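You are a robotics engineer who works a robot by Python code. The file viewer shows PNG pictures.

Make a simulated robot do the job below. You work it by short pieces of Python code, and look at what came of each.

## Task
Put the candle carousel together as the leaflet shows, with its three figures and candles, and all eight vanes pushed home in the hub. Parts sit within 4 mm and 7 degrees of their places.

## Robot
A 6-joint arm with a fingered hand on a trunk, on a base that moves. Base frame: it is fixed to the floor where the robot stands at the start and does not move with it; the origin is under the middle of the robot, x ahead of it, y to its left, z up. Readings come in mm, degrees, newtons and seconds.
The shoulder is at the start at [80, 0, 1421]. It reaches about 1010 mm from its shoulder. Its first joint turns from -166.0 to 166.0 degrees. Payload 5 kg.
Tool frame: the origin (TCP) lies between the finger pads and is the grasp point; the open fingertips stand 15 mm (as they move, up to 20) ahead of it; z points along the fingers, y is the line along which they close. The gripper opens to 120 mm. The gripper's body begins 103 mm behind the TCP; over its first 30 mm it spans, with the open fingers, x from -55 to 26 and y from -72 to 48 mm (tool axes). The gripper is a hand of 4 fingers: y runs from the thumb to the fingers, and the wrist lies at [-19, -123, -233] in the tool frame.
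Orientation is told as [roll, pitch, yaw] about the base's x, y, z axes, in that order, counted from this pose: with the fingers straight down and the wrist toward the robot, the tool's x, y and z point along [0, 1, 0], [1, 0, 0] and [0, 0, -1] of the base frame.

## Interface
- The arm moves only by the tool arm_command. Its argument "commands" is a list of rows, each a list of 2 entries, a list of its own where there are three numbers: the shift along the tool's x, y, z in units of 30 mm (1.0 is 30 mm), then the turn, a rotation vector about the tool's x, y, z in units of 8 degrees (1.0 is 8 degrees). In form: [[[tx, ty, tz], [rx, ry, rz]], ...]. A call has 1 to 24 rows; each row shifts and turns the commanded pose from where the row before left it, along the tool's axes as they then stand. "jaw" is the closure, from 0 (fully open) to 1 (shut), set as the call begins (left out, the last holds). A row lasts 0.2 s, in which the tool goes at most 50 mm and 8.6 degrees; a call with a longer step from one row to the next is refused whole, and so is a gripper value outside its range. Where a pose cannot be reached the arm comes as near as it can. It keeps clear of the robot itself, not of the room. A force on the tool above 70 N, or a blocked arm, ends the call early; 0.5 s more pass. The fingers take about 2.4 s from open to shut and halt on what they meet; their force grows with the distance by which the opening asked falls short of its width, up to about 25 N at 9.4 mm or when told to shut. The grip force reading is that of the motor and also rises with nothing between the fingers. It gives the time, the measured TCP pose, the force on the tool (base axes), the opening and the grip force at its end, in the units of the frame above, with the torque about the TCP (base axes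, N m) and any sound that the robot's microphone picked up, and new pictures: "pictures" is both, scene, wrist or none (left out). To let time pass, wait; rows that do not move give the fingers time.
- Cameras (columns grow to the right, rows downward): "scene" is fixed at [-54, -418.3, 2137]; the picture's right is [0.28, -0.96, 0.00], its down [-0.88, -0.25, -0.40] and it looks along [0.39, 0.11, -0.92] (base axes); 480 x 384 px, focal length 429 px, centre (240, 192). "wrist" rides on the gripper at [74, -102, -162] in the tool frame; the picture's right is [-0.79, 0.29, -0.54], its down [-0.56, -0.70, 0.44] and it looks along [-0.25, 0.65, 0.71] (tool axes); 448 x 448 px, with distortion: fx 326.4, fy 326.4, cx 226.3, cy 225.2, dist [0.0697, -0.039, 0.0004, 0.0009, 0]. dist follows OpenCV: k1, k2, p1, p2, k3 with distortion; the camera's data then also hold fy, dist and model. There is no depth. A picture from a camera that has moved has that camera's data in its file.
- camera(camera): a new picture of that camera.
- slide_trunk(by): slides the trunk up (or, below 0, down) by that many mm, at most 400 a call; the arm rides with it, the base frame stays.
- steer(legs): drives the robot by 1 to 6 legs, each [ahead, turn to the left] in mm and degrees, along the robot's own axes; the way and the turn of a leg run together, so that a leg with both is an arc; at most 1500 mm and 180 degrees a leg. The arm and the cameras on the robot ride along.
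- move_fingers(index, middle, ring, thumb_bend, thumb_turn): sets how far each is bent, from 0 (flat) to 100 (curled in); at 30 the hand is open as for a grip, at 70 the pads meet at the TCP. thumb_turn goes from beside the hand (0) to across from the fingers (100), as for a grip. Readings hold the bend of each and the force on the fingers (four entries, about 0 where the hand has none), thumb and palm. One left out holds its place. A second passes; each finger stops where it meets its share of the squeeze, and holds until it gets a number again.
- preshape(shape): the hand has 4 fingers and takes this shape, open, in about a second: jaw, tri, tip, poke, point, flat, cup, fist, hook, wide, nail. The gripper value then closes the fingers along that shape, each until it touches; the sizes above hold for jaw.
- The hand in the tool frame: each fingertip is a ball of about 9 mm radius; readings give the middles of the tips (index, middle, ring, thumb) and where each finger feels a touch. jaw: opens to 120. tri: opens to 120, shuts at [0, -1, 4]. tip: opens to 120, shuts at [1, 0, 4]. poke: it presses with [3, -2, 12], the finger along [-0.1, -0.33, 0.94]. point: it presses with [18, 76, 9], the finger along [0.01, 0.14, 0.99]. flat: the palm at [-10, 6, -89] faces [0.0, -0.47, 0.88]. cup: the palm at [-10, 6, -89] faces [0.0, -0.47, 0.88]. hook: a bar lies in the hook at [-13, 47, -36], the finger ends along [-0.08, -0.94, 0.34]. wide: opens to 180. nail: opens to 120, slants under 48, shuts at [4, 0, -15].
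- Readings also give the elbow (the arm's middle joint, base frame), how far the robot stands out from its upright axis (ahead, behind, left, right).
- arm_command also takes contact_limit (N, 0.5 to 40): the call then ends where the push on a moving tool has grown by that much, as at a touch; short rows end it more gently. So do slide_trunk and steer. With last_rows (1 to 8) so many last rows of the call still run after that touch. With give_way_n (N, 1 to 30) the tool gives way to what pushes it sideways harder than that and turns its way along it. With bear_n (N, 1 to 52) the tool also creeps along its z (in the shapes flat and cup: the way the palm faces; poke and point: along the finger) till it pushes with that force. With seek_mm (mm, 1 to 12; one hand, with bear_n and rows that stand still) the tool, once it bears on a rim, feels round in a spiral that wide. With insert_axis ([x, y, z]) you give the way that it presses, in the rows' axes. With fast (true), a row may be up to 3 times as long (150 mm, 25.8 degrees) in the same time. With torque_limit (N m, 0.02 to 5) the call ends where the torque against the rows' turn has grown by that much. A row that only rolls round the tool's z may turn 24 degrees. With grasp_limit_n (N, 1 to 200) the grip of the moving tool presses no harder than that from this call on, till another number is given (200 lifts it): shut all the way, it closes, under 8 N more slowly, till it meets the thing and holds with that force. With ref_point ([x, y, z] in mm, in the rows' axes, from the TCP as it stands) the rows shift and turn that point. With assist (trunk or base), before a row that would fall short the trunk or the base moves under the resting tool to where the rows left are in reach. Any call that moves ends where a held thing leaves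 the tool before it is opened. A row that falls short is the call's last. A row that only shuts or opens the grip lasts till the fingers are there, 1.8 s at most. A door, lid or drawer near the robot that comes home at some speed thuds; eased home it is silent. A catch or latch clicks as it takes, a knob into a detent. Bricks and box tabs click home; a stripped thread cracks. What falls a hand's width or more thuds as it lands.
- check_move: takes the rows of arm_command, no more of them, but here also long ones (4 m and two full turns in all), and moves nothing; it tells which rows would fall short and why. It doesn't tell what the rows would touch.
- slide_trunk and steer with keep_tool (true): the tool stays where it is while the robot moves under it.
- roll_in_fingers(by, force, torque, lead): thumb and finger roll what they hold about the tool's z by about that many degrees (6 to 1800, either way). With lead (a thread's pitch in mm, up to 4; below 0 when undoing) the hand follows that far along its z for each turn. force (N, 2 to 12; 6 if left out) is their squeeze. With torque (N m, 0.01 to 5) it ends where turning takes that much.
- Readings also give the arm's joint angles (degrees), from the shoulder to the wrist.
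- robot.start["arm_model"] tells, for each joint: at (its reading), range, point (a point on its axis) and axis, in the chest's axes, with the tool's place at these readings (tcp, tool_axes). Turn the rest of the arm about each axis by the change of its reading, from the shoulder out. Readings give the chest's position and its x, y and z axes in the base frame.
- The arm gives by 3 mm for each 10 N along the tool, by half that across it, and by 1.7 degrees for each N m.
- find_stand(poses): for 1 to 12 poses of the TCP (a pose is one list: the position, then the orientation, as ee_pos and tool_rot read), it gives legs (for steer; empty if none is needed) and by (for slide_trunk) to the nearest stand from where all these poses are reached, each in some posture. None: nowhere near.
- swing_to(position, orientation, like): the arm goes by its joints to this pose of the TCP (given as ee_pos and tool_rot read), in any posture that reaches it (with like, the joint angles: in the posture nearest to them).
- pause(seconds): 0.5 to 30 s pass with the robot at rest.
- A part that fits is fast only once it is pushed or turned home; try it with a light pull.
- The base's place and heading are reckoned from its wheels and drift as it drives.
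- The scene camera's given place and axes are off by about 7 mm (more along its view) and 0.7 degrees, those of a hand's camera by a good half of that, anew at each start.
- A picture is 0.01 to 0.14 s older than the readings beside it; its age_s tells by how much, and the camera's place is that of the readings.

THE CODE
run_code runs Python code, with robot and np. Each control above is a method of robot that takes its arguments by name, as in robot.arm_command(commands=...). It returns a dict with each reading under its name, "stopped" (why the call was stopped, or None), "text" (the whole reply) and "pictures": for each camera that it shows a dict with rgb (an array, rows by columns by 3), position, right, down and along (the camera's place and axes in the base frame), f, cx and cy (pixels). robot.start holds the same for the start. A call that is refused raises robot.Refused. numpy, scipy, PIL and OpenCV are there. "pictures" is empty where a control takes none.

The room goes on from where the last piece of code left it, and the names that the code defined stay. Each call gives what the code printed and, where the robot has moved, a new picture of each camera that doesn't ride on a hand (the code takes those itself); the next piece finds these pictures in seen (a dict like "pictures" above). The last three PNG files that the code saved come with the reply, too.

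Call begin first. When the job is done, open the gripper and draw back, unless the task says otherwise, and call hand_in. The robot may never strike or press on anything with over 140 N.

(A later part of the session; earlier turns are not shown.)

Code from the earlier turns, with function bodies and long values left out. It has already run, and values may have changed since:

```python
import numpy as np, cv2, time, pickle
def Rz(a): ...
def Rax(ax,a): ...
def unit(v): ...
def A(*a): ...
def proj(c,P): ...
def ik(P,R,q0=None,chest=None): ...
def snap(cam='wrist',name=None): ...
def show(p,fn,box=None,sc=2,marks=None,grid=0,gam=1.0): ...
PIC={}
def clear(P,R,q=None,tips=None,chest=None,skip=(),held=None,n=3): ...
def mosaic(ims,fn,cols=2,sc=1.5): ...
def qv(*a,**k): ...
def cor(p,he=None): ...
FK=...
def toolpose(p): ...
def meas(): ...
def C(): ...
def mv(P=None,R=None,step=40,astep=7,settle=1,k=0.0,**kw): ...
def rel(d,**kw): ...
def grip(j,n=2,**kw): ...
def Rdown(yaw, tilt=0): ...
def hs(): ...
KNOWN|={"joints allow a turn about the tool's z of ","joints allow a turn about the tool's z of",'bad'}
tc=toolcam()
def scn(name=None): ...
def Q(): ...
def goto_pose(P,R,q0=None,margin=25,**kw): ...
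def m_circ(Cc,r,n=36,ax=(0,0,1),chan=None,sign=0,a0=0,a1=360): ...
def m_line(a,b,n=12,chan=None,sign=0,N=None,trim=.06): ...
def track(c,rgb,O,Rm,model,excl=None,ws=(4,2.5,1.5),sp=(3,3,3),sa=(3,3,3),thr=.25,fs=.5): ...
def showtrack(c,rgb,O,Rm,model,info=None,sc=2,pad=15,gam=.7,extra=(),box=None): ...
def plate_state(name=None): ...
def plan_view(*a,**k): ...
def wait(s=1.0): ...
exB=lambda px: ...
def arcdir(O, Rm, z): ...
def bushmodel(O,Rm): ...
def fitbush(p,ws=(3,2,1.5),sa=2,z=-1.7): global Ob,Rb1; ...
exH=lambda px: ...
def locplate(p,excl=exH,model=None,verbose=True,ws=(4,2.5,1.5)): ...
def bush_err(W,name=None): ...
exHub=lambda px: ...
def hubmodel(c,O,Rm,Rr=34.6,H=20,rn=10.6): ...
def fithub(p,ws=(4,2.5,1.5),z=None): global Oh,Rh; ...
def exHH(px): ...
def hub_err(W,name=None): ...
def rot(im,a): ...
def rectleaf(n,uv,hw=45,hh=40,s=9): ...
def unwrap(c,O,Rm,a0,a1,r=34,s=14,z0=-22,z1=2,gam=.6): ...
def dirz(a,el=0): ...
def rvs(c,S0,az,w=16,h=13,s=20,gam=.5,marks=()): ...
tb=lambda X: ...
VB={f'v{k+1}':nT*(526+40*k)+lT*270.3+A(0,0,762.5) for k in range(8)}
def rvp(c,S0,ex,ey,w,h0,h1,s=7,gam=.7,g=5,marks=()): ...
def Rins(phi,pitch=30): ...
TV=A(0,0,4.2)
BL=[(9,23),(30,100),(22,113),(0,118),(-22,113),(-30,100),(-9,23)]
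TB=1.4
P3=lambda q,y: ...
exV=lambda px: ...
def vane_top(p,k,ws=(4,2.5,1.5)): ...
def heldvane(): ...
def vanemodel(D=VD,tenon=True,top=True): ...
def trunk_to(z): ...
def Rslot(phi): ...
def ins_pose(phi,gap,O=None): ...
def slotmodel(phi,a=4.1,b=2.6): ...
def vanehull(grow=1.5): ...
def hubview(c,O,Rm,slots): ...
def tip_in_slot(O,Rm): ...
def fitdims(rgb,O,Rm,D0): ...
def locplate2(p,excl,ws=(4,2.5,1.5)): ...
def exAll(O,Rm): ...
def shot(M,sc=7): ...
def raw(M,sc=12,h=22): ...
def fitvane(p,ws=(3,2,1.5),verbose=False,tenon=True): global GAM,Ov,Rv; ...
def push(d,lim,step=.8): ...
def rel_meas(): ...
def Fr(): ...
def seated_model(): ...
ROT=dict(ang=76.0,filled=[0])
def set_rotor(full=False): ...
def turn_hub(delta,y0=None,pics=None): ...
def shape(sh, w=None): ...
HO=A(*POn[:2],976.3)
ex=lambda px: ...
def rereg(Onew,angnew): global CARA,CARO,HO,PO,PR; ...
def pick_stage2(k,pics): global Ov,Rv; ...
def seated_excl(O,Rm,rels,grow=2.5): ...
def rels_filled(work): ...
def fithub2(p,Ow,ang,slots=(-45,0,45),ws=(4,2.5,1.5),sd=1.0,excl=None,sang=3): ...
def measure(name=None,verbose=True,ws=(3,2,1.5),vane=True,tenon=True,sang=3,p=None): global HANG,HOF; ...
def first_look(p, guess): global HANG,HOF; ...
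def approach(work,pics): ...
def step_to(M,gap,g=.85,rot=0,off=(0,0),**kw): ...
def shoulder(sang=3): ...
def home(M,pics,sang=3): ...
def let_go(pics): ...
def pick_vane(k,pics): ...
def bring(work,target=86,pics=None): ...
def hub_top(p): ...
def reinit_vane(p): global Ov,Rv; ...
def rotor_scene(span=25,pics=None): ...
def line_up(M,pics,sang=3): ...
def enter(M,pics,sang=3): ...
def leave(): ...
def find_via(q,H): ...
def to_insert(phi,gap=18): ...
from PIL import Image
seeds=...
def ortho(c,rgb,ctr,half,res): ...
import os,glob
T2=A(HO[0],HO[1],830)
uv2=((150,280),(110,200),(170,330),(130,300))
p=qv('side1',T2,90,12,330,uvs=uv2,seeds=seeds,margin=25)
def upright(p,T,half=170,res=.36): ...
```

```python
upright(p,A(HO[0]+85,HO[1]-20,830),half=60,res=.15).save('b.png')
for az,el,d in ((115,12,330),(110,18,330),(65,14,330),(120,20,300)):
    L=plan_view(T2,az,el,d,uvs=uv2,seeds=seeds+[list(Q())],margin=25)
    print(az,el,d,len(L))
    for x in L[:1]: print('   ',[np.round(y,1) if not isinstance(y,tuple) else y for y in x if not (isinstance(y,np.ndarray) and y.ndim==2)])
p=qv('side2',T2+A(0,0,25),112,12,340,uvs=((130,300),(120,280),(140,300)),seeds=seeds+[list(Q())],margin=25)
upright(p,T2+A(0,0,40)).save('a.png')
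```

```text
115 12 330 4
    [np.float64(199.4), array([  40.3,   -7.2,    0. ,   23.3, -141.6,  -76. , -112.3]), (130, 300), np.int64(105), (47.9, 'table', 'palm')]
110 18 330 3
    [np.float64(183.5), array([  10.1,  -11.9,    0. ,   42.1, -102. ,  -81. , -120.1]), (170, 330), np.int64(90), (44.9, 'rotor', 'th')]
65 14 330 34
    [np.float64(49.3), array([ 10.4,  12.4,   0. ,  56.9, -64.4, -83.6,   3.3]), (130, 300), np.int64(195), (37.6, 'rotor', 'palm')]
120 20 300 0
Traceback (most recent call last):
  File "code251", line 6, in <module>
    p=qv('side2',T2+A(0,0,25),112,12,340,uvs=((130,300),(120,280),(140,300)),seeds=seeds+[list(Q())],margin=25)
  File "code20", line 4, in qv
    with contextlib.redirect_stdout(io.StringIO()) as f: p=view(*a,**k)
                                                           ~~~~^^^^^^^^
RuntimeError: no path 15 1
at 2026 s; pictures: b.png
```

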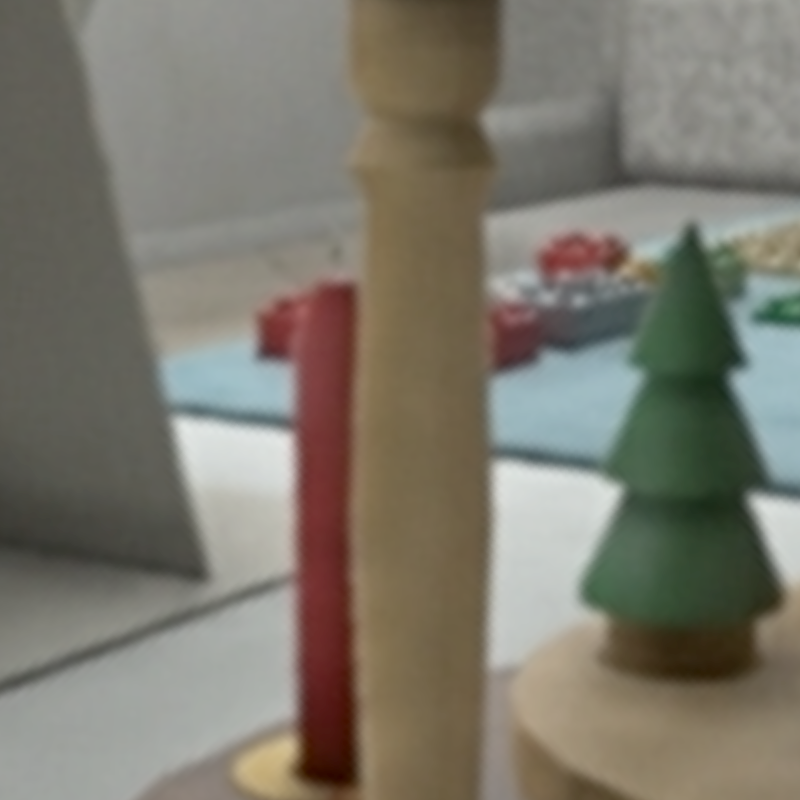

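```python
p=qv('side2',T2,65,14,330,uvs=uv2,seeds=seeds+[list(Q())],margin=25)
upright(p,T2+A(0,0,40)).save('a.png')
```

```text
side2 (array([ 10.38,  12.37,   0.  ,  56.87, -64.37, -83.56,   3.32]), (130, 300), 195, (37.6, 'rotor', 'palm')) None
at 2027 s; pictures: scene, a.png
```

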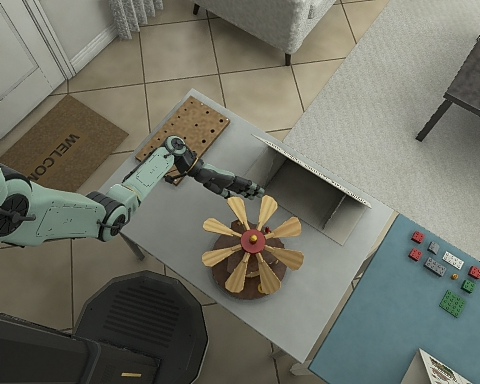

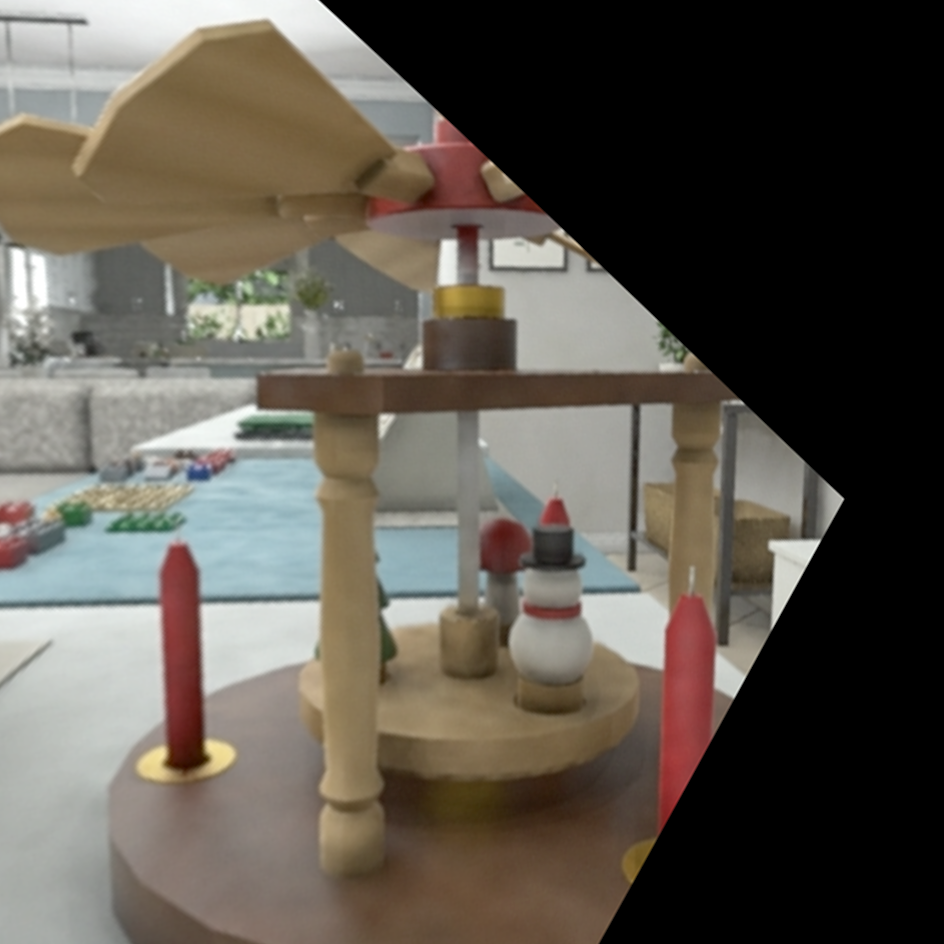

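```python
J=HO+A(0,0,-10)+dirz(354.4)*35
ims=[upright(PIC['side1'],J,half=30,res=.1),upright(PIC['side2'],J,half=30,res=.1)]
J=HO+A(0,0,-10)+dirz(84.4)*35
ims+=[upright(PIC['side2'],J,half=30,res=.1)]
mosaic(ims,'a.png',cols=2,sc=1)
print(FK.keys()); 
import re
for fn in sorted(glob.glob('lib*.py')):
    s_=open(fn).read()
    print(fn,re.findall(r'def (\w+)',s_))
```

```text
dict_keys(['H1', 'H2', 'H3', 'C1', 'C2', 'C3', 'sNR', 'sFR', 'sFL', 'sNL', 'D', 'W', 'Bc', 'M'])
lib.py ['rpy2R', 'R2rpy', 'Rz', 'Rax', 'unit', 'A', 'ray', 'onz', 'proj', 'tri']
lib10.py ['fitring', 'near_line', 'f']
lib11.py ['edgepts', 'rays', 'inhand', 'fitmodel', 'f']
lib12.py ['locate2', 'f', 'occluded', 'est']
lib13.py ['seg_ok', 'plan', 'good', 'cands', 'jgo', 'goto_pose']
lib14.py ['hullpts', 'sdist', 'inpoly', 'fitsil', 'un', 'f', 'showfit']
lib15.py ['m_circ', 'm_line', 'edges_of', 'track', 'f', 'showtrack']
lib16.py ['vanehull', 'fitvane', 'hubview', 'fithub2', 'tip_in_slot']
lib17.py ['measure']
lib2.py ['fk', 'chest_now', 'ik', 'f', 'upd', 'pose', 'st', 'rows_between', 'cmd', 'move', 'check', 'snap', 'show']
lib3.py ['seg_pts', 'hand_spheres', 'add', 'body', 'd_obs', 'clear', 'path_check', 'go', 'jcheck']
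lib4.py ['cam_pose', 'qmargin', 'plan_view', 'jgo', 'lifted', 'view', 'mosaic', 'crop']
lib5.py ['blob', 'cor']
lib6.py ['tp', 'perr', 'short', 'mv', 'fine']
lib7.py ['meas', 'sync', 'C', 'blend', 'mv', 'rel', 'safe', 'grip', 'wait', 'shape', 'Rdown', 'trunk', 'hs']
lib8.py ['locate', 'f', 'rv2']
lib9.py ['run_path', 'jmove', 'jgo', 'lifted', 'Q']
at 2027 s; pictures: a.png
```

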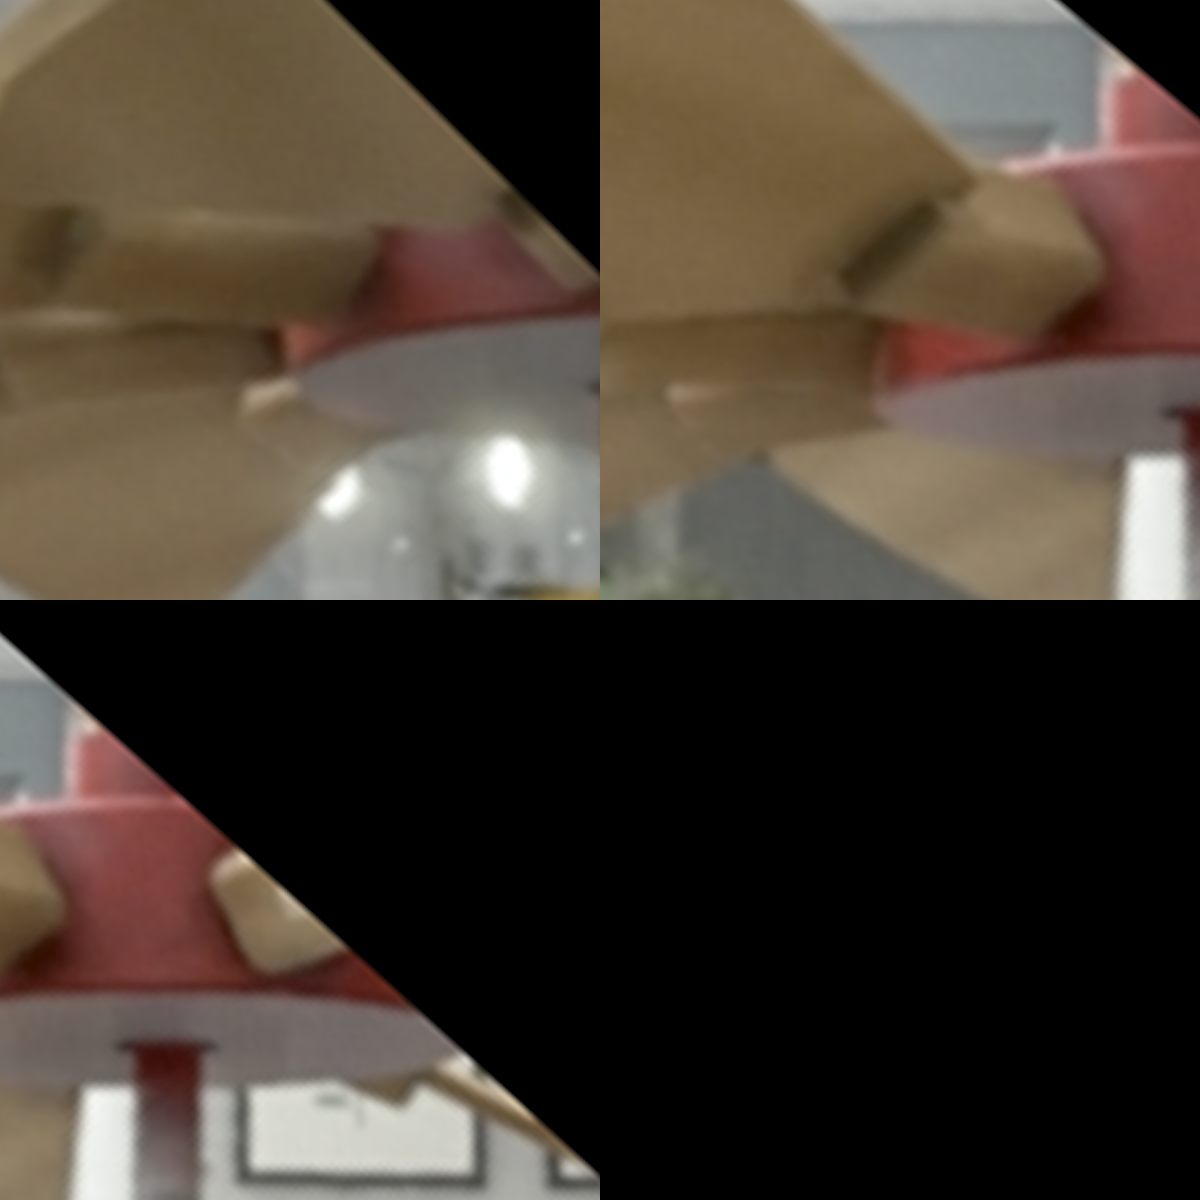

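```python
print(BL,TB); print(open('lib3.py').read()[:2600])
def outline(a,droop,roll=0,side=-1):
    t=A(-np.sin(np.radians(a)),np.cos(np.radians(a)),0); Rs=Rax(t,droop)@Rslot(a)@Rz(roll); S0=HO+A(0,0,-10)+dirz(a)*35
    B=list(BL); pts=np.vstack([np.linspace(P3(B[i],side*TB),P3(B[i+1],side*TB),12) for i in range(len(B)-1)])
    return pts@Rs.T+S0
ims=[]
for nm in ('side1','side2'):
    p=PIC[nm]; c=cor(p); mk=[]
    for a in (39.35,354.35,84.35):
        for dr in (0,): mk.append(proj(c,outline(a,dr)))
    tt=np.radians(np.arange(0,361,5))
    for z in (0,-20): mk.append(proj(c,HO+np.c_[34.6*np.cos(tt),34.6*np.sin(tt),z+0*tt]))
    ims.append(show(p,None,marks=mk,sc=2.4))
ims[0].save('a.png'); ims[1].save('b.png')
```

```text
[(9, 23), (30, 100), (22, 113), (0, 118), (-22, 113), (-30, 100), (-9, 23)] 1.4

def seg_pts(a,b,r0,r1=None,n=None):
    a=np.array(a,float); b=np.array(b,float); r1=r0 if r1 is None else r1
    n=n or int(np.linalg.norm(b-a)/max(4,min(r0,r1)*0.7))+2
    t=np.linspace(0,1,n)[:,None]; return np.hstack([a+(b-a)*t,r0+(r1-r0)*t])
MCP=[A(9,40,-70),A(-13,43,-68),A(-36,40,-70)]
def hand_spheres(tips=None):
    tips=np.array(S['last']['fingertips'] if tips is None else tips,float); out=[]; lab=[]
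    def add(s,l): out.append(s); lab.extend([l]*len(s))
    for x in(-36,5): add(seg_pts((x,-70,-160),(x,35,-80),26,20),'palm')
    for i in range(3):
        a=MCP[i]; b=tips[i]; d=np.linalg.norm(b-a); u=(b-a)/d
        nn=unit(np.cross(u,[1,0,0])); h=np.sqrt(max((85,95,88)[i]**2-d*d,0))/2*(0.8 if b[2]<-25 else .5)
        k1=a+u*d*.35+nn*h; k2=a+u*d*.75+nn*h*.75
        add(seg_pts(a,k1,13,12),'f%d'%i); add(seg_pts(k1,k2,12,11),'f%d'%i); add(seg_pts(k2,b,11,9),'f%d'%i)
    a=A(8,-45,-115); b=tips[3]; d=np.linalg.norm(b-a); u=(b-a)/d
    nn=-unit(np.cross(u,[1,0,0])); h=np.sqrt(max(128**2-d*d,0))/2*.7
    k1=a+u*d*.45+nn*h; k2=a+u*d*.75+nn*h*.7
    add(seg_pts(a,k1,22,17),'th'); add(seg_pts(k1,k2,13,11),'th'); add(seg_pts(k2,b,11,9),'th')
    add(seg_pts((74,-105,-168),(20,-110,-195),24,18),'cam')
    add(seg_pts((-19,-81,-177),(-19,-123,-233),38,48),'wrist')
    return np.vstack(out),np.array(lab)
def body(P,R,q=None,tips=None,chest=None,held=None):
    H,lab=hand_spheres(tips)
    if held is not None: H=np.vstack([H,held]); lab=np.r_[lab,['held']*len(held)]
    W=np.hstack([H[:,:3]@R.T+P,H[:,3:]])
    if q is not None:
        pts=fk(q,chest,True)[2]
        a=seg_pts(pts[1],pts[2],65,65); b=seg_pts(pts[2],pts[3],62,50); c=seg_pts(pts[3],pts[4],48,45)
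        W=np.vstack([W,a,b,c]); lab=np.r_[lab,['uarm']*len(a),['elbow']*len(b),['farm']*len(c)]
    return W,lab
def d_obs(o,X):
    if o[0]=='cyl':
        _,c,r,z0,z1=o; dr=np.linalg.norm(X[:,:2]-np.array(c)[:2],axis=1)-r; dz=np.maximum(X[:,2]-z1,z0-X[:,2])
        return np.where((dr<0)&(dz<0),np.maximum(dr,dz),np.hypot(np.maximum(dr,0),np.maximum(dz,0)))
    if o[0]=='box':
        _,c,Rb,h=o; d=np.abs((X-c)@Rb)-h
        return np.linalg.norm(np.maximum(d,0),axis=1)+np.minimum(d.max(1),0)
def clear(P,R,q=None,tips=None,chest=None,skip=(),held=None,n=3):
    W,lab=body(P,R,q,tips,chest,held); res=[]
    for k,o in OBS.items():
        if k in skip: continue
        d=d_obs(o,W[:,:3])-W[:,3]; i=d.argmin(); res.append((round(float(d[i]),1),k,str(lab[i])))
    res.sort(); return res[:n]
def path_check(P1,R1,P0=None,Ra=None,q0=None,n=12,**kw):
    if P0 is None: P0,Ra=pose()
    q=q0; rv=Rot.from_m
at 2027 s; pictures: a.png, b.png
```

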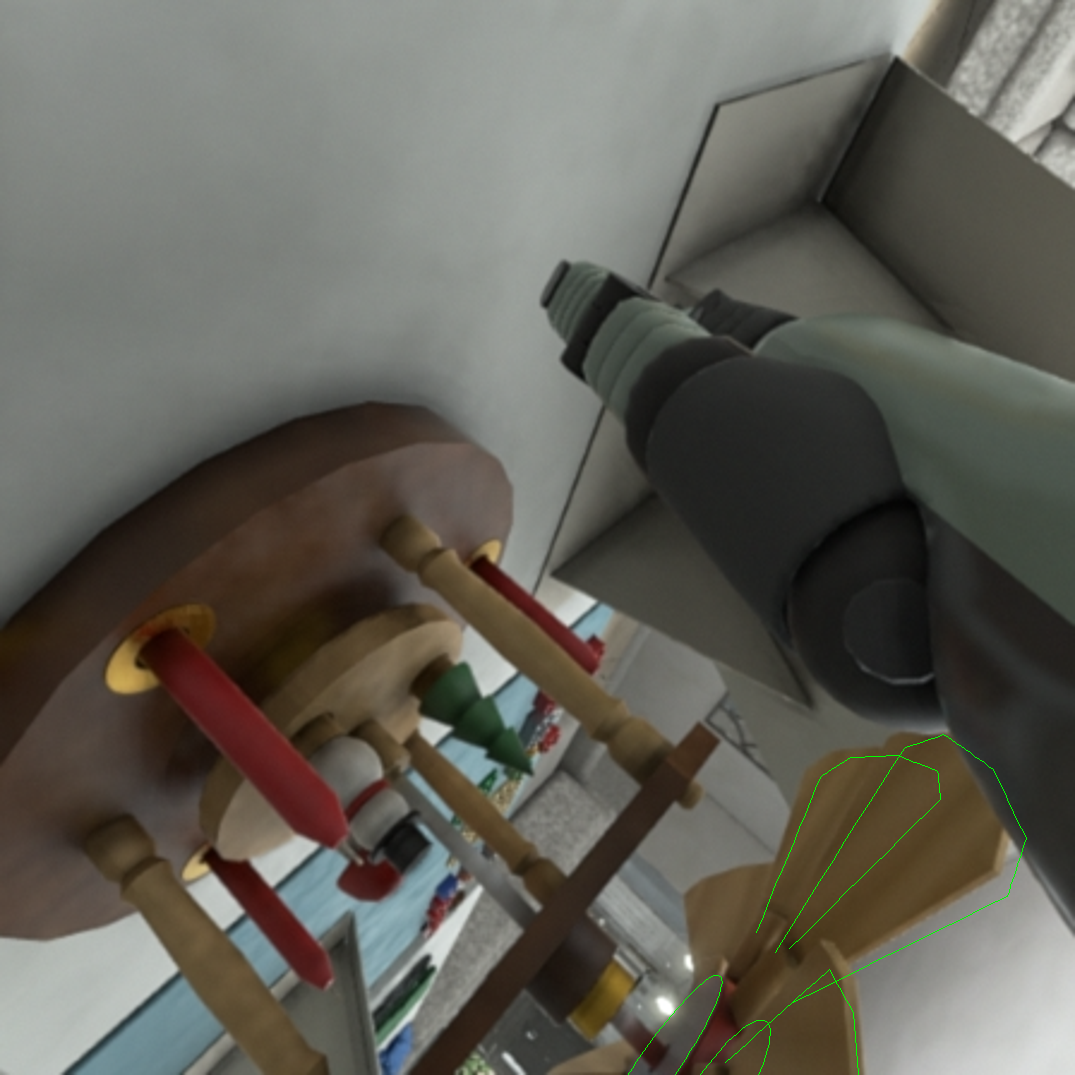

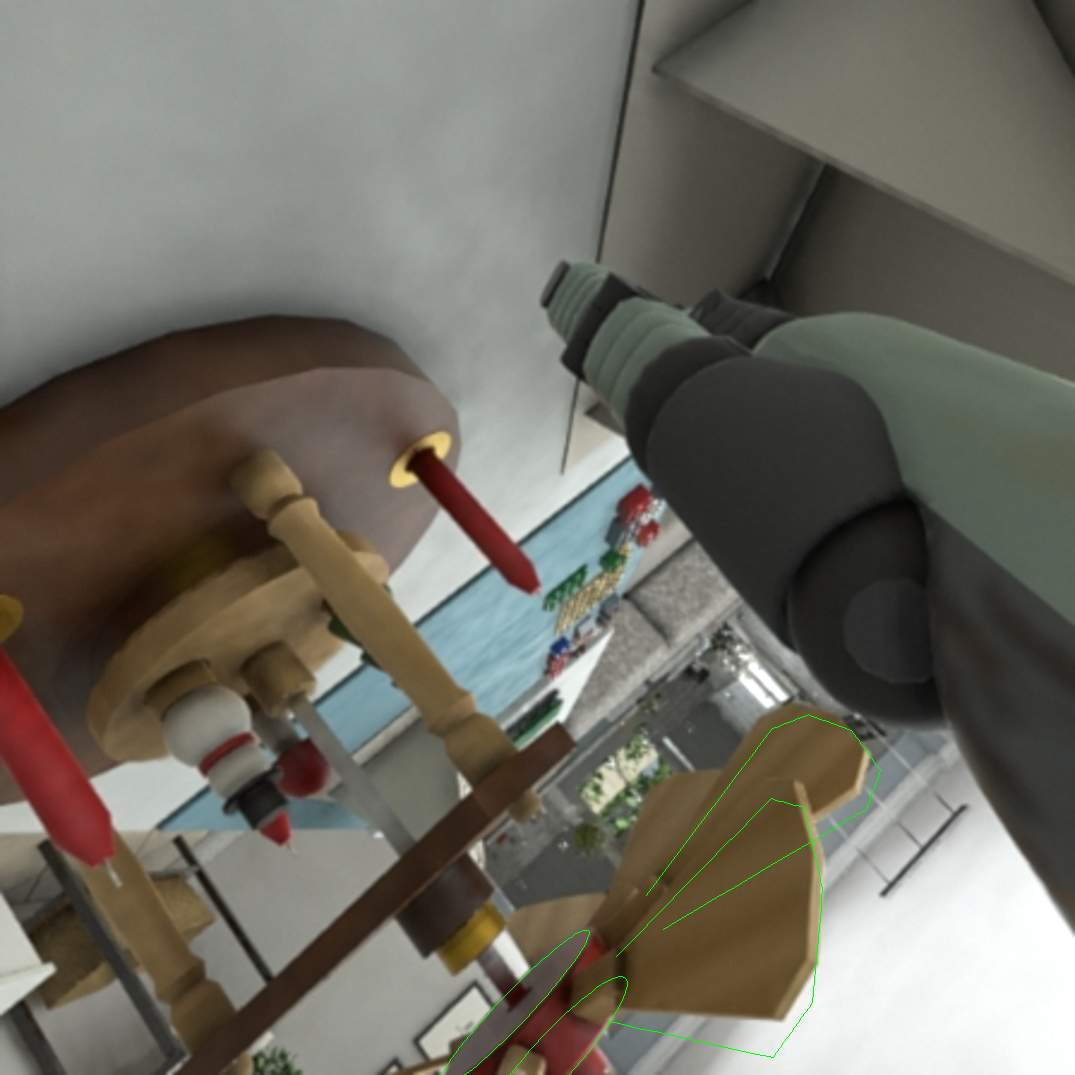

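```python
Rp=Rdown(-18.9,0)
goto_pose(VB['v2']+A(-60,0,118+40+130)-Rp@TV,Rp,q0=[0,15,0,70,-15,-50,25]); print(C()[0],Q())
shape('wide'); wait(.6)
ims=[]; WT={}
for w in (180,170,160,150,140):
    grip(1-w/180.,n=2); r=wait(.8); WT[w]=np.array(r['fingertips']); print(w,r['gripper_width'],r['fingertips'],r['bend'])
    if w in (180,160): ims.append(show(snap(),None,sc=1.5))
mosaic(ims,'a.png',cols=2,sc=1)
s_=scn(); show(s_,None,box=(70,50,210,170),sc=6).save('b.png')
```

```text
[ 563.03   72.49 1055.25] [-14.6   2.6   0.  116.9 -19.4 -87.4  28.9]
180 179.3 [[7.0, 97.2, -18.2], [-14.4, 98.7, -17.8], [-34.8, 100.3, -22.5], [-0.6, -100.1, -18.5]] [14.0, 16.0, 12.0, 0.0, 100.0]
170 168.4 [[6.7, 94.3, -14.3], [-14.0, 93.5, -12.6], [-34.6, 94.5, -17.8], [-0.3, -95.4, -15.0]] [17.0, 18.0, 16.0, 0.0, 100.0]
160 159.7 [[8.2, 88.2, -8.8], [-14.5, 88.7, -8.9], [-35.2, 90.3, -13.0], [0.8, -89.9, -8.5]] [21.0, 21.0, 19.0, 0.0, 100.0]
150 148.8 [[8.2, 82.6, -4.7], [-13.4, 84.3, -5.2], [-34.6, 85.0, -9.3], [0.2, -84.1, -7.1]] [24.0, 23.0, 22.0, 0.0, 100.0]
140 140.1 [[8.2, 79.2, -1.7], [-14.5, 79.9, -1.5], [-36.0, 80.0, -6.5], [0.7, -80.0, -3.9]] [26.0, 25.0, 25.0, 4.0, 98.0]
at 2043 s; pictures: scene, a.png, b.png
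```

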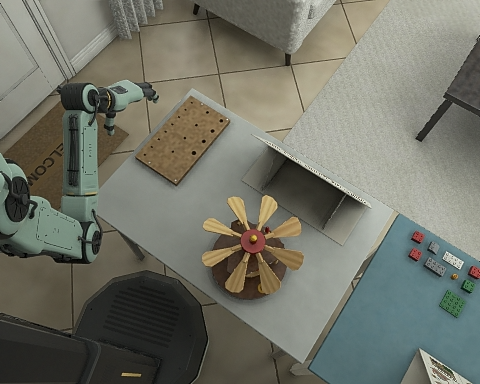

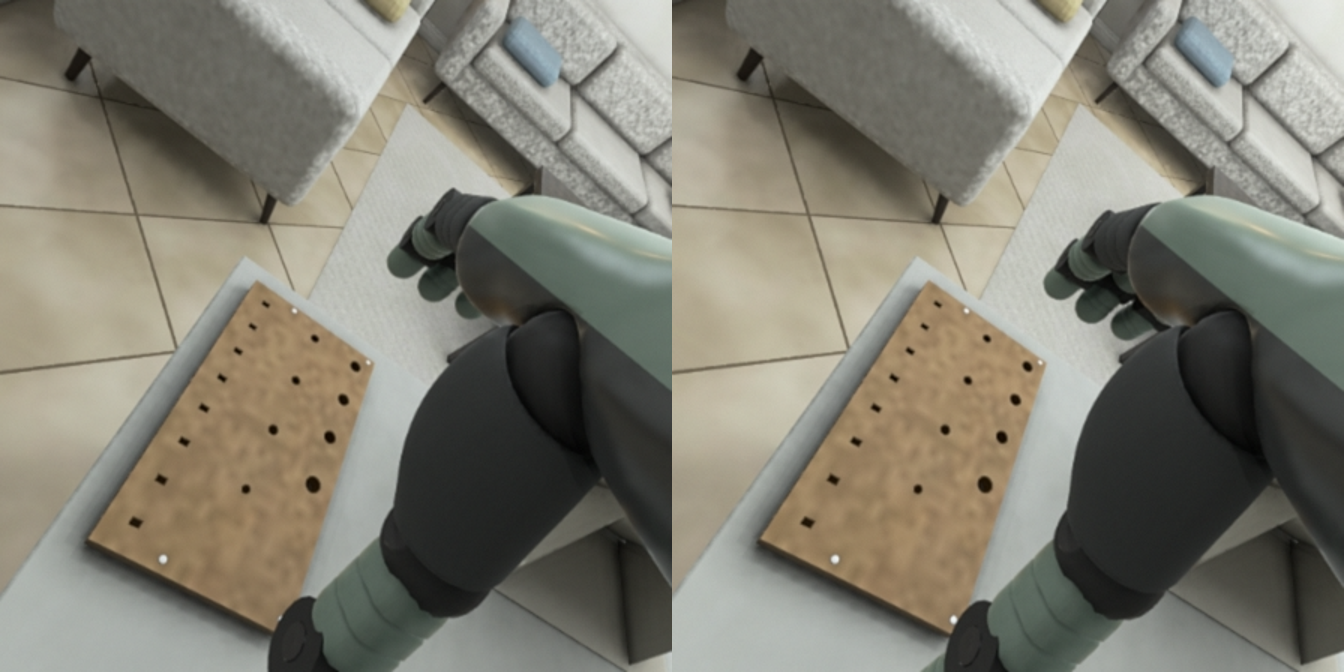

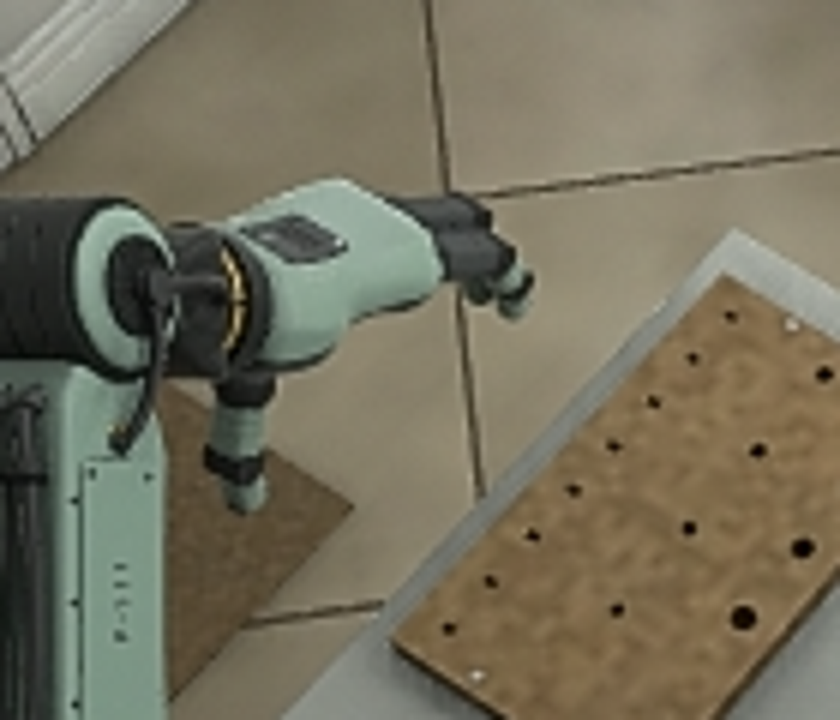

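```python
def tips_at(w):
    ks=sorted(WT); return np.array([[np.interp(w,ks,[WT[k][i][j] for k in ks]) for j in range(3)] for i in range(4)])
def brace_pose(a,w=164,zf=988.5,zt=957,hub=None):
    hub=HO if hub is None else hub
    tp_=tips_at(w); f=(tp_[0]+tp_[1])/2; th=tp_[3]
    Fw=A(hub[0],hub[1],zf)-dirz(a)*16.2; Tw=A(hub[0],hub[1],zt)+dirz(a)*163
    def frame(d,x):
        d=unit(d); x=unit(x-(x@d)*d); return np.array([x,d,np.cross(x,d)]).T
    R0_=Rdown(a-180,0)
    R=frame(Fw-Tw,R0_[:,0])@frame(f-th,A(1,0,0)).T
    P=(Fw+Tw)/2-R@((f+th)/2); return P,R
for a in (84.35,129.35,174.35):
    P,R=brace_pose(a)
    for q0 in ([70,0,0,105,20,-90,-50],[60,-5,0,110,-20,-90,40],[40,-10,0,100,-20,-90,20]):
        q,e=ik(P,R,q0); q2,e2=ik(P+A(0,0,70),R,q)
        print(a,q.round(0),round(e,2),q2.round(0),round(e2,2))
    set_rotor(); print(clear(P,R,q,tips=tips_at(176),n=6))
```

```text
84.35 [ 32. -15.   0. 113. -42. -76.  64.] 0.0 [ 32. -13.   0. 124. -41. -86.  56.] 0.0
84.35 [ 32. -15.   0. 113. -42. -76.  64.] 0.0 [ 32. -13.   0. 124. -41. -86.  56.] 0.0
84.35 [ 32. -15.   0. 113. -42. -76.  64.] 0.0 [ 32. -13.   0. 124. -41. -86.  56.] 0.0
[(-7.0, 'knob', 'f0'), (7.6, 'hub', 'f1'), (9.0, 'ro-13a', 'th'), (10.0, 'ro-2b', 'f1'), (11.7, 'ro-9b', 'f0'), (13.8, 'ro-11b', 'f2')]
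129.35 [ 73. -22.   0. 119.  21. -54. -29.] 0.0 [ 73. -21.   0. 130.  18. -65. -24.] 0.0
129.35 [ 73. -22.   0. 119.  21. -54. -29.] 0.0 [ 73. -21.   0. 130.  18. -65. -24.] 0.0
129.35 [ 73. -22.   0. 119.  21. -54. -29.] 0.0 [ 73. -21.   0. 130.  18. -65. -24.] 0.0
[(-7.0, 'knob', 'f0'), (7.6, 'hub', 'f1'), (9.0, 'ro-4a', 'th'), (10.0, 'ro-9b', 'f1'), (11.7, 'ro0b', 'f0'), (13.8, 'ro-2b', 'f2')]
174.35 [ 90.  -0.   0. 100.  47. -93. -81.] 0.0 [  90.    1.    0.  110.   48. -101.  -72.] 0.0
174.35 [ 90.  -0.   0. 100.  47. -93. -81.] 0.0 [  90.    1.    0.  110.   48. -101.  -72.] 0.0
174.35 [ 90.  -0.   0. 100.  47. -93. -81.] 0.0 [  90.    1.    0.  110.   48. -101.  -72.] 0.0
[(-7.0, 'knob', 'f0'), (7.6, 'hub', 'f1'), (9.0, 'ro-11a', 'th'), (10.0, 'ro0b', 'f1'), (11.7, 'ro-7b', 'f0'), (13.8, 'ro-9b', 'f2')]
at 2043 s; pictures: none, as the robot has not moved
```

```python
pics=[]
rotor_scene(pics=pics); aw=(ROT['ang']+45*-11)%360; print('vane az',aw)
grip(1-177/180.,n=2); wait(.6); set_rotor(True)
P,R=brace_pose(aw)
goto_pose(P+A(0,0,70),R,q0=[90,1,0,110,48,-101,-72],margin=25); mv(P+A(0,0,60),R,step=8,k=.5); wait(.6); print(Q())
p=snap(); c=cor(p)
tt=np.radians(np.arange(0,361,5))
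mk=[proj(c,HO+np.c_[34.6*np.cos(tt),34.6*np.sin(tt),0*tt]),proj(c,outline(aw,3.5,side=1))]
pics.append(show(p,None,marks=mk,sc=2))
pics[0].save('b.png'); pics[1].save('a.png')
```

```text
rotor off by -0.5 score 0.83
vane az 173.81592522969845
[ 90.1   0.5   0.  109.2  47.4 -99.6 -72.4]
at 2051 s; pictures: scene, b.png, a.png
```

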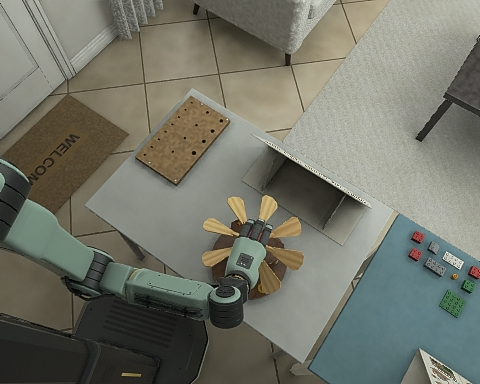

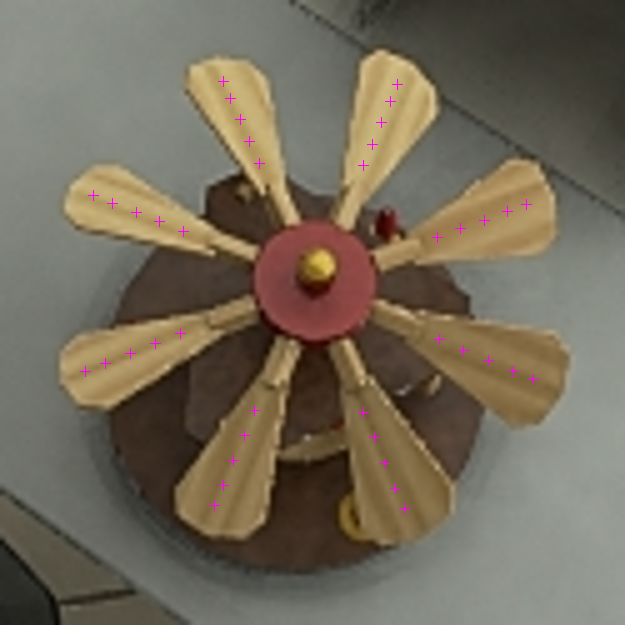

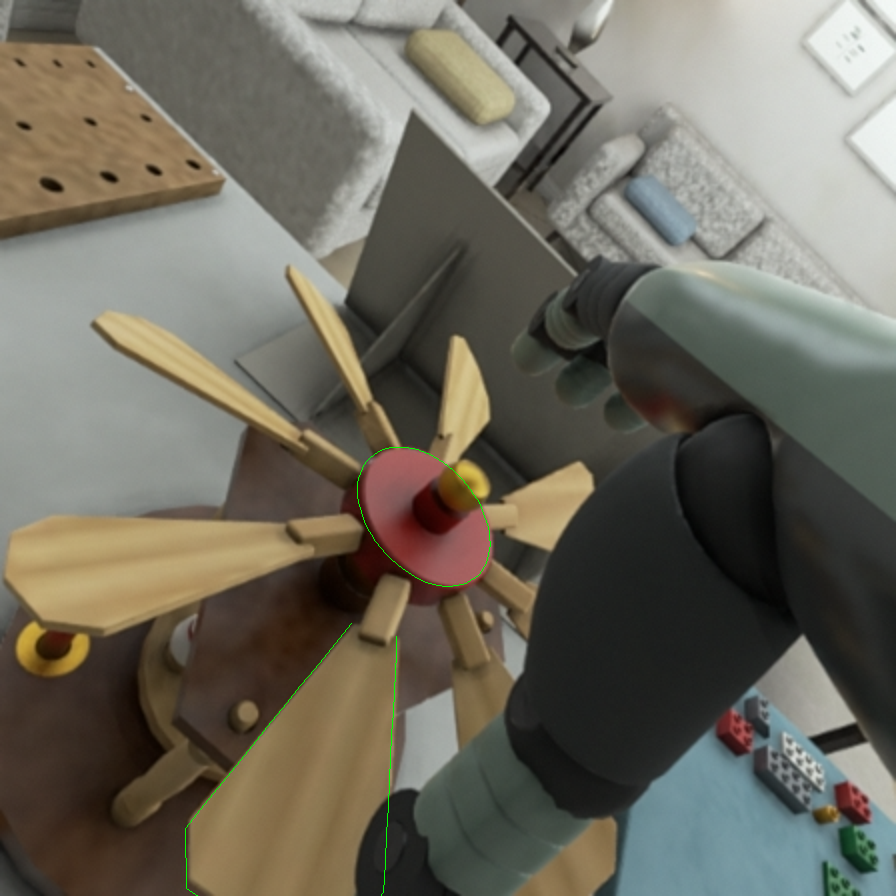

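```python
def brace_look(pics,aw):
    p=snap(); P,R=toolpose(p); O=R.T@(HO-P); Rm=R.T@np.eye(3)
    v=Rm.T@(tc['position']-O); a=np.degrees(np.arctan2(v[1],v[0]))
    Mh=[m_circ(A(0,0,0),34.6,30,a0=a+70,a1=a+145,chan=(1,-1,0),sign=-1),m_circ(A(0,0,0),34.6,30,a0=a+215,a1=a+290,chan=(1,-1,0),sign=-1),m_circ(A(0,0,0),34.6,40,a0=a-70,a1=a+70,chan=(1,1,1),sign=-1),m_circ(A(0,0,0),10.6,20,a0=a-70,a1=a+70,chan=(1,0,0),sign=1)]
    O2,Rm2,inf=track(tc,p['rgb'],O,Rm,Mh,None,ws=(4,2.5,1.5),sp=(3,3,.5),sa=(1,1,.01),fs=1.)
    t=A(-np.sin(np.radians(aw)),np.cos(np.radians(aw)),0); Rs=R.T@Rax(t,3.5)@Rslot(aw); S0=O2+R.T@(A(0,0,-10)+dirz(aw)*35)
    Mv=[m_line(P3(BL[0],TB),P3(BL[1],TB),20),m_line(P3(BL[6],-TB),P3(BL[5],-TB),20),m_line(P3(BL[5],-TB),P3(BL[4],-TB),6,trim=.2)]
    ex=lambda px:(px[:,0]>176)&(px[:,1]>385-(px[:,0]-176)*.55)
    S1,Rs1,iv=track(tc,p['rgb'],S0,Rs,Mv,ex,ws=(5,3,1.5),sp=(.5,.5,.3),sa=(1,2,2),fs=1.)
    tip=S1+Rs1@A(0,0,118)
    print(' hub in tool',O2,inf['x'],inf['n'],'| vane tip in tool',tip,iv['x'],iv['n'])
    im=showtrack(tc,p['rgb'],O2,Rm2,Mh,inf,sc=3,box=(60,150,330,448),extra=[proj(tc,m['X']@Rs1.T+S1) for m in Mv]); pics.append(im)
    return p,O2,tip,Rs1,S1
pics=[]
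P0,R0b=brace_pose(aw)
r=mv(P0+A(0,0,25),R0b,step=6,contact_limit=1.5); wait(.6); assert not r.get('bad')
p,O2,tip,Rs1,S1=brace_look(pics,aw); hs()
P,R=meas(); print('hub world',P+R@O2,'tip world',P+R@tip,'nom',HO+dirz(aw)*153+A(0,0,-17))
mosaic(pics,'a.png',cols=1,sc=1)
```

```text
hub in tool [-4.72 68.32 21.66] [-0.94 -2.23  1.04  1.53  0.73  0.  ] (111, 120) | vane tip in tool [  1.61 -83.16  12.69] [-0.77  0.14 -1.94 -0.28 -1.33 -0.63] (37, 37)
w 176.5 ff 0.1 tips [8.5, 97.1, -16.9] [-14.0, 98.1, -16.9] [1.0, -98.6, -17.8] fF [0.0, 0.0, 0.1, 0.0, 0.1, 0.0] F [0.3, 1.0, 0.6] M [-0.04, 0.03, -0.02] [('mean force', [-0.21, 0.01, 0.21])]
hub world [ 311.08 -383.21  976.84] tip world [ 161.58 -363.67  958.6 ] nom [ 159.29 -364.65  959.3 ]
at 2054 s; pictures: scene, a.png
```

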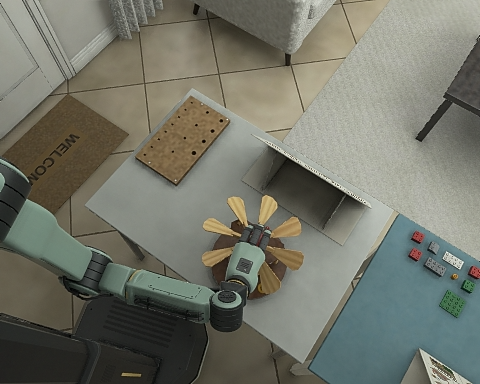

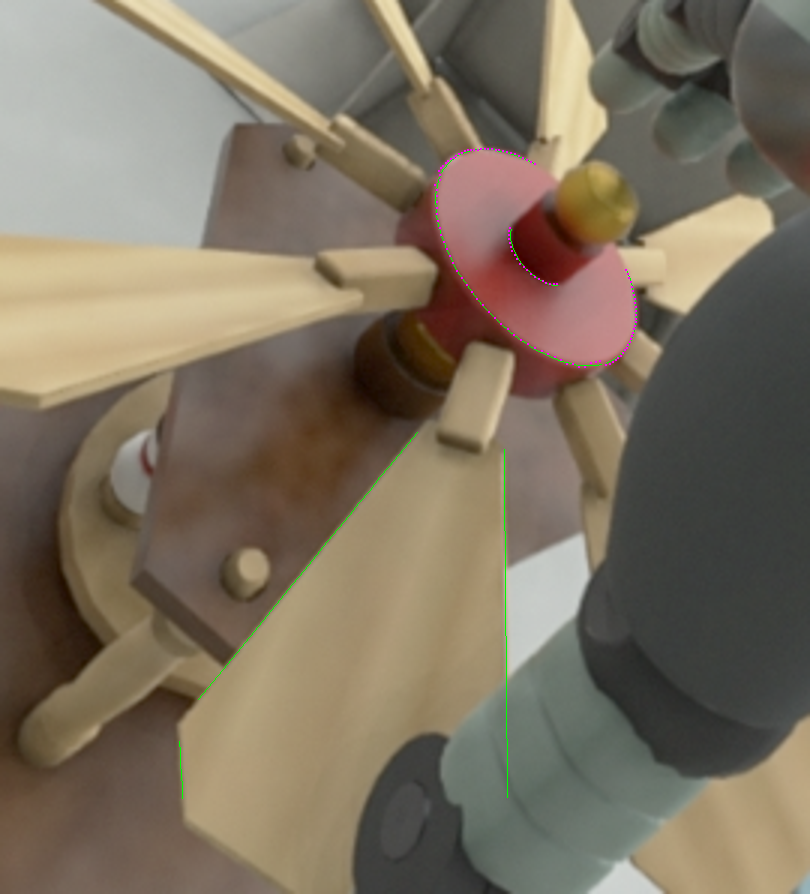

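```python
pics=[]
hubw=A(311.3,-382.3,976.5)
P0,R0b=brace_pose(aw-.8,w=161,zf=989,zt=954.5,hub=hubw+dirz(aw)*-1)
r=mv(P0+A(0,0,10),R0b,step=3,astep=1,contact_limit=1.5); wait(.6); assert not r.get('bad')
p,O2,tip,Rs1,S1=brace_look(pics,aw)
r=mv(P0,R0b,step=2,astep=1,contact_limit=1.2); wait(.6); assert not r.get('bad')
p,O2,tip,Rs1,S1=brace_look(pics,aw); hs()
mosaic(pics,'a.png',cols=2,sc=1)
```

```text
hub in tool [-3.31 68.68  6.82] [-1.62 -2.82  2.26  0.88  0.51  0.  ] (93, 120) | vane tip in tool [  0.65 -81.68  -2.69] [-0.34 -0.13 -3.15  0.37 -1.1  -0.33] (35, 37)
 hub in tool [-2.91 69.97 -2.24] [-2.1  -0.73  2.62  0.96  0.44  0.  ] (98, 120) | vane tip in tool [ -0.79 -79.64 -11.1 ] [-0.42 -0.3  -4.01  0.62 -1.01 -0.59] (36, 37)
w 176.5 ff 0.1 tips [8.5, 97.1, -16.9] [-14.0, 98.1, -16.9] [1.0, -98.6, -17.8] fF [0.0, 0.0, 0.0, 0.1, 0.0, 0.0] F [0.0, 0.0, 0.1] M [0.01, -0.02, -0.04] [('mean force', [-0.14, 0.03, -0.24])]
at 2058 s; pictures: scene, a.png
```

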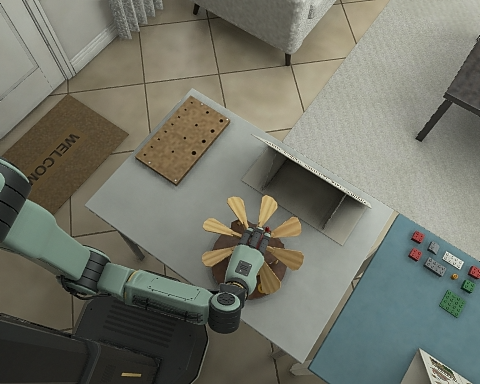

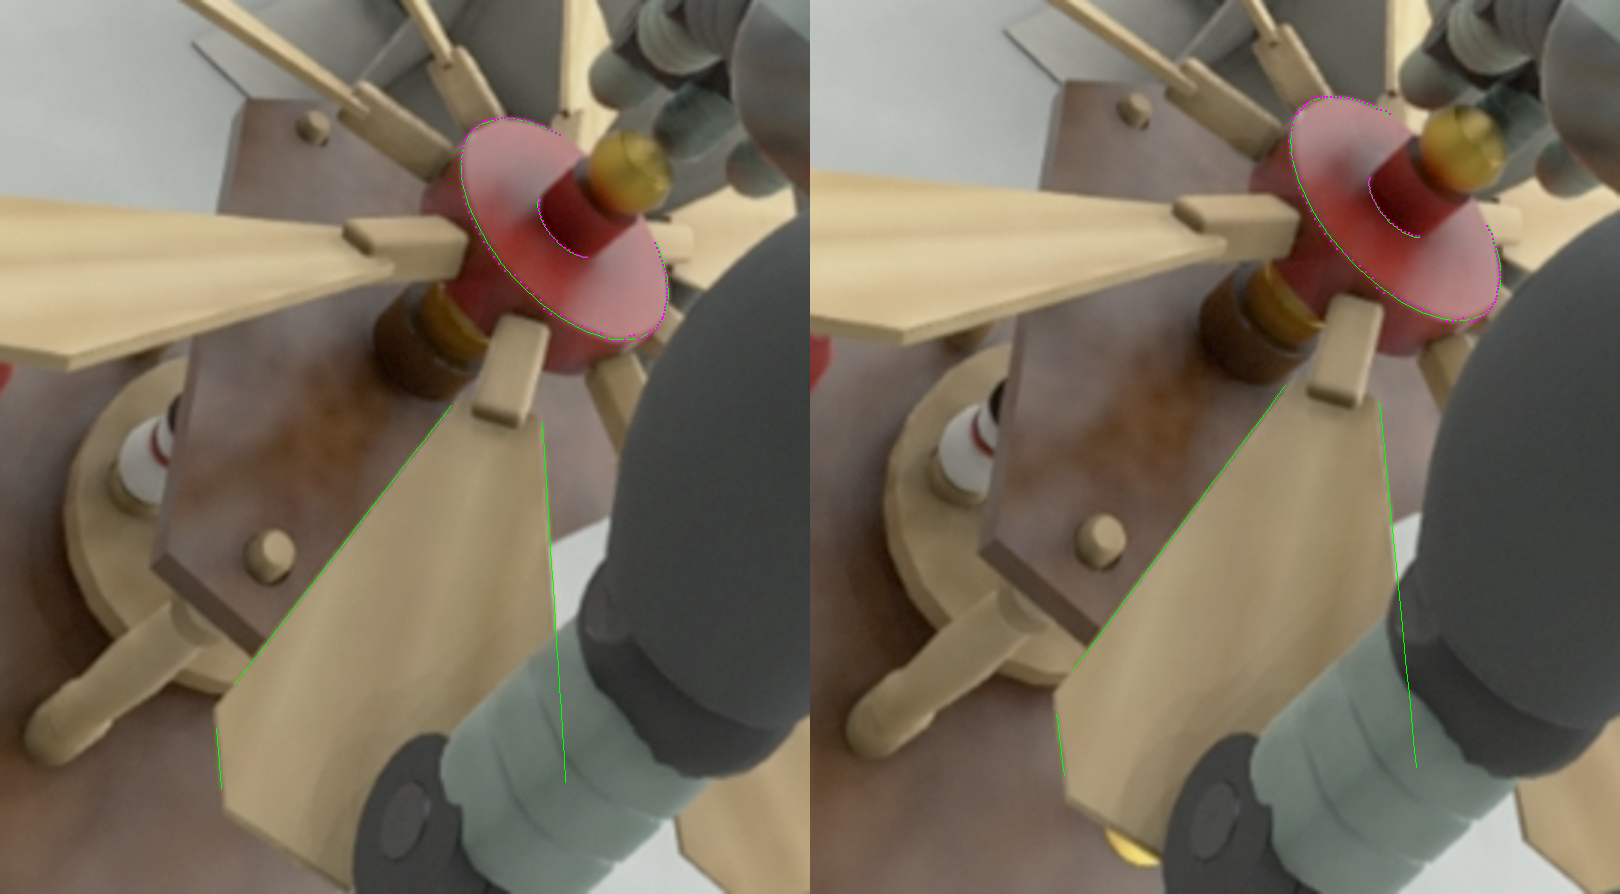

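```python
pics=[]; pbefore=p
def wgrip(w,lim=None):
    kw={} if lim is None else dict(grasp_limit_n=lim)
    r0=grip(1-w/180.,n=3,**kw); r=wait(1.0)
    snd=[(k,x[k]) for x in (r0,r) for k in x if k not in KNOWN and k not in('mean force','touch')]
    print(w,'w',r['gripper_width'],'fF',r['finger forces'],'Fm',r['mean force'],'M',r['moment'],'touch',r.get('touch'),'tips',[r['fingertips'][i] for i in (0,1,3)],snd,r0['stopped']); return r
for w in (171,167,163,159.8):
    r=wgrip(w,15)
    if max(r['finger forces'])>.8 or np.linalg.norm(r['mean force'])>1.2: break
p,O2,tip,Rs1,S1=brace_look(pics,aw)
mosaic(pics,'a.png',cols=1,sc=1)
```

```text
171 w 172.0 fF [0.0, 0.0, 0.0, 0.0, 0.1, 0.0] Fm [-0.12, 0.14, -0.34] M [0.0, 0.02, -0.01] touch None tips [[7.7, 94.2, -15.6], [-14.6, 94.6, -13.8], [0.3, -95.6, -15.8]] [] None
167 w 166.6 fF [0.1, 0.0, 0.0, 0.0, 0.0, 0.0] Fm [0.19, 0.2, -0.09] M [-0.01, 0.0, 0.05] touch None tips [[7.6, 92.0, -13.5], [-14.1, 93.2, -11.7], [0.5, -94.0, -12.7]] [] None
163 w 162.8 fF [0.1, 0.1, 0.0, 0.1, 0.0, 0.1] Fm [0.11, -0.03, 0.15] M [0.06, 0.01, 0.02] touch None tips [[7.7, 90.2, -10.8], [-14.1, 90.9, -9.2], [0.3, -93.3, -10.2]] [] None
159.8 w 162.7 fF [0.4, 0.1, 0.0, 0.0, 0.1, 0.0] Fm [0.46, 0.23, 0.33] M [-0.01, 0.0, 0.03] touch [[3.7, 79.9, -22.0], None, None, None] tips [[8.6, 89.7, -10.4], [-14.4, 88.9, -9.0], [-0.2, -90.1, -10.2]] [] None
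 hub in tool [-2.84 65.86 -3.71] [-6.27 -0.19  3.29  1.44 -1.42  0.  ] (92, 112) | vane tip in tool [  3.51 -85.29 -27.  ] [ 0.13  0.15  0.06 -6.14  0.42  1.05] (12, 22)
at 2067 s; pictures: scene, a.png
```

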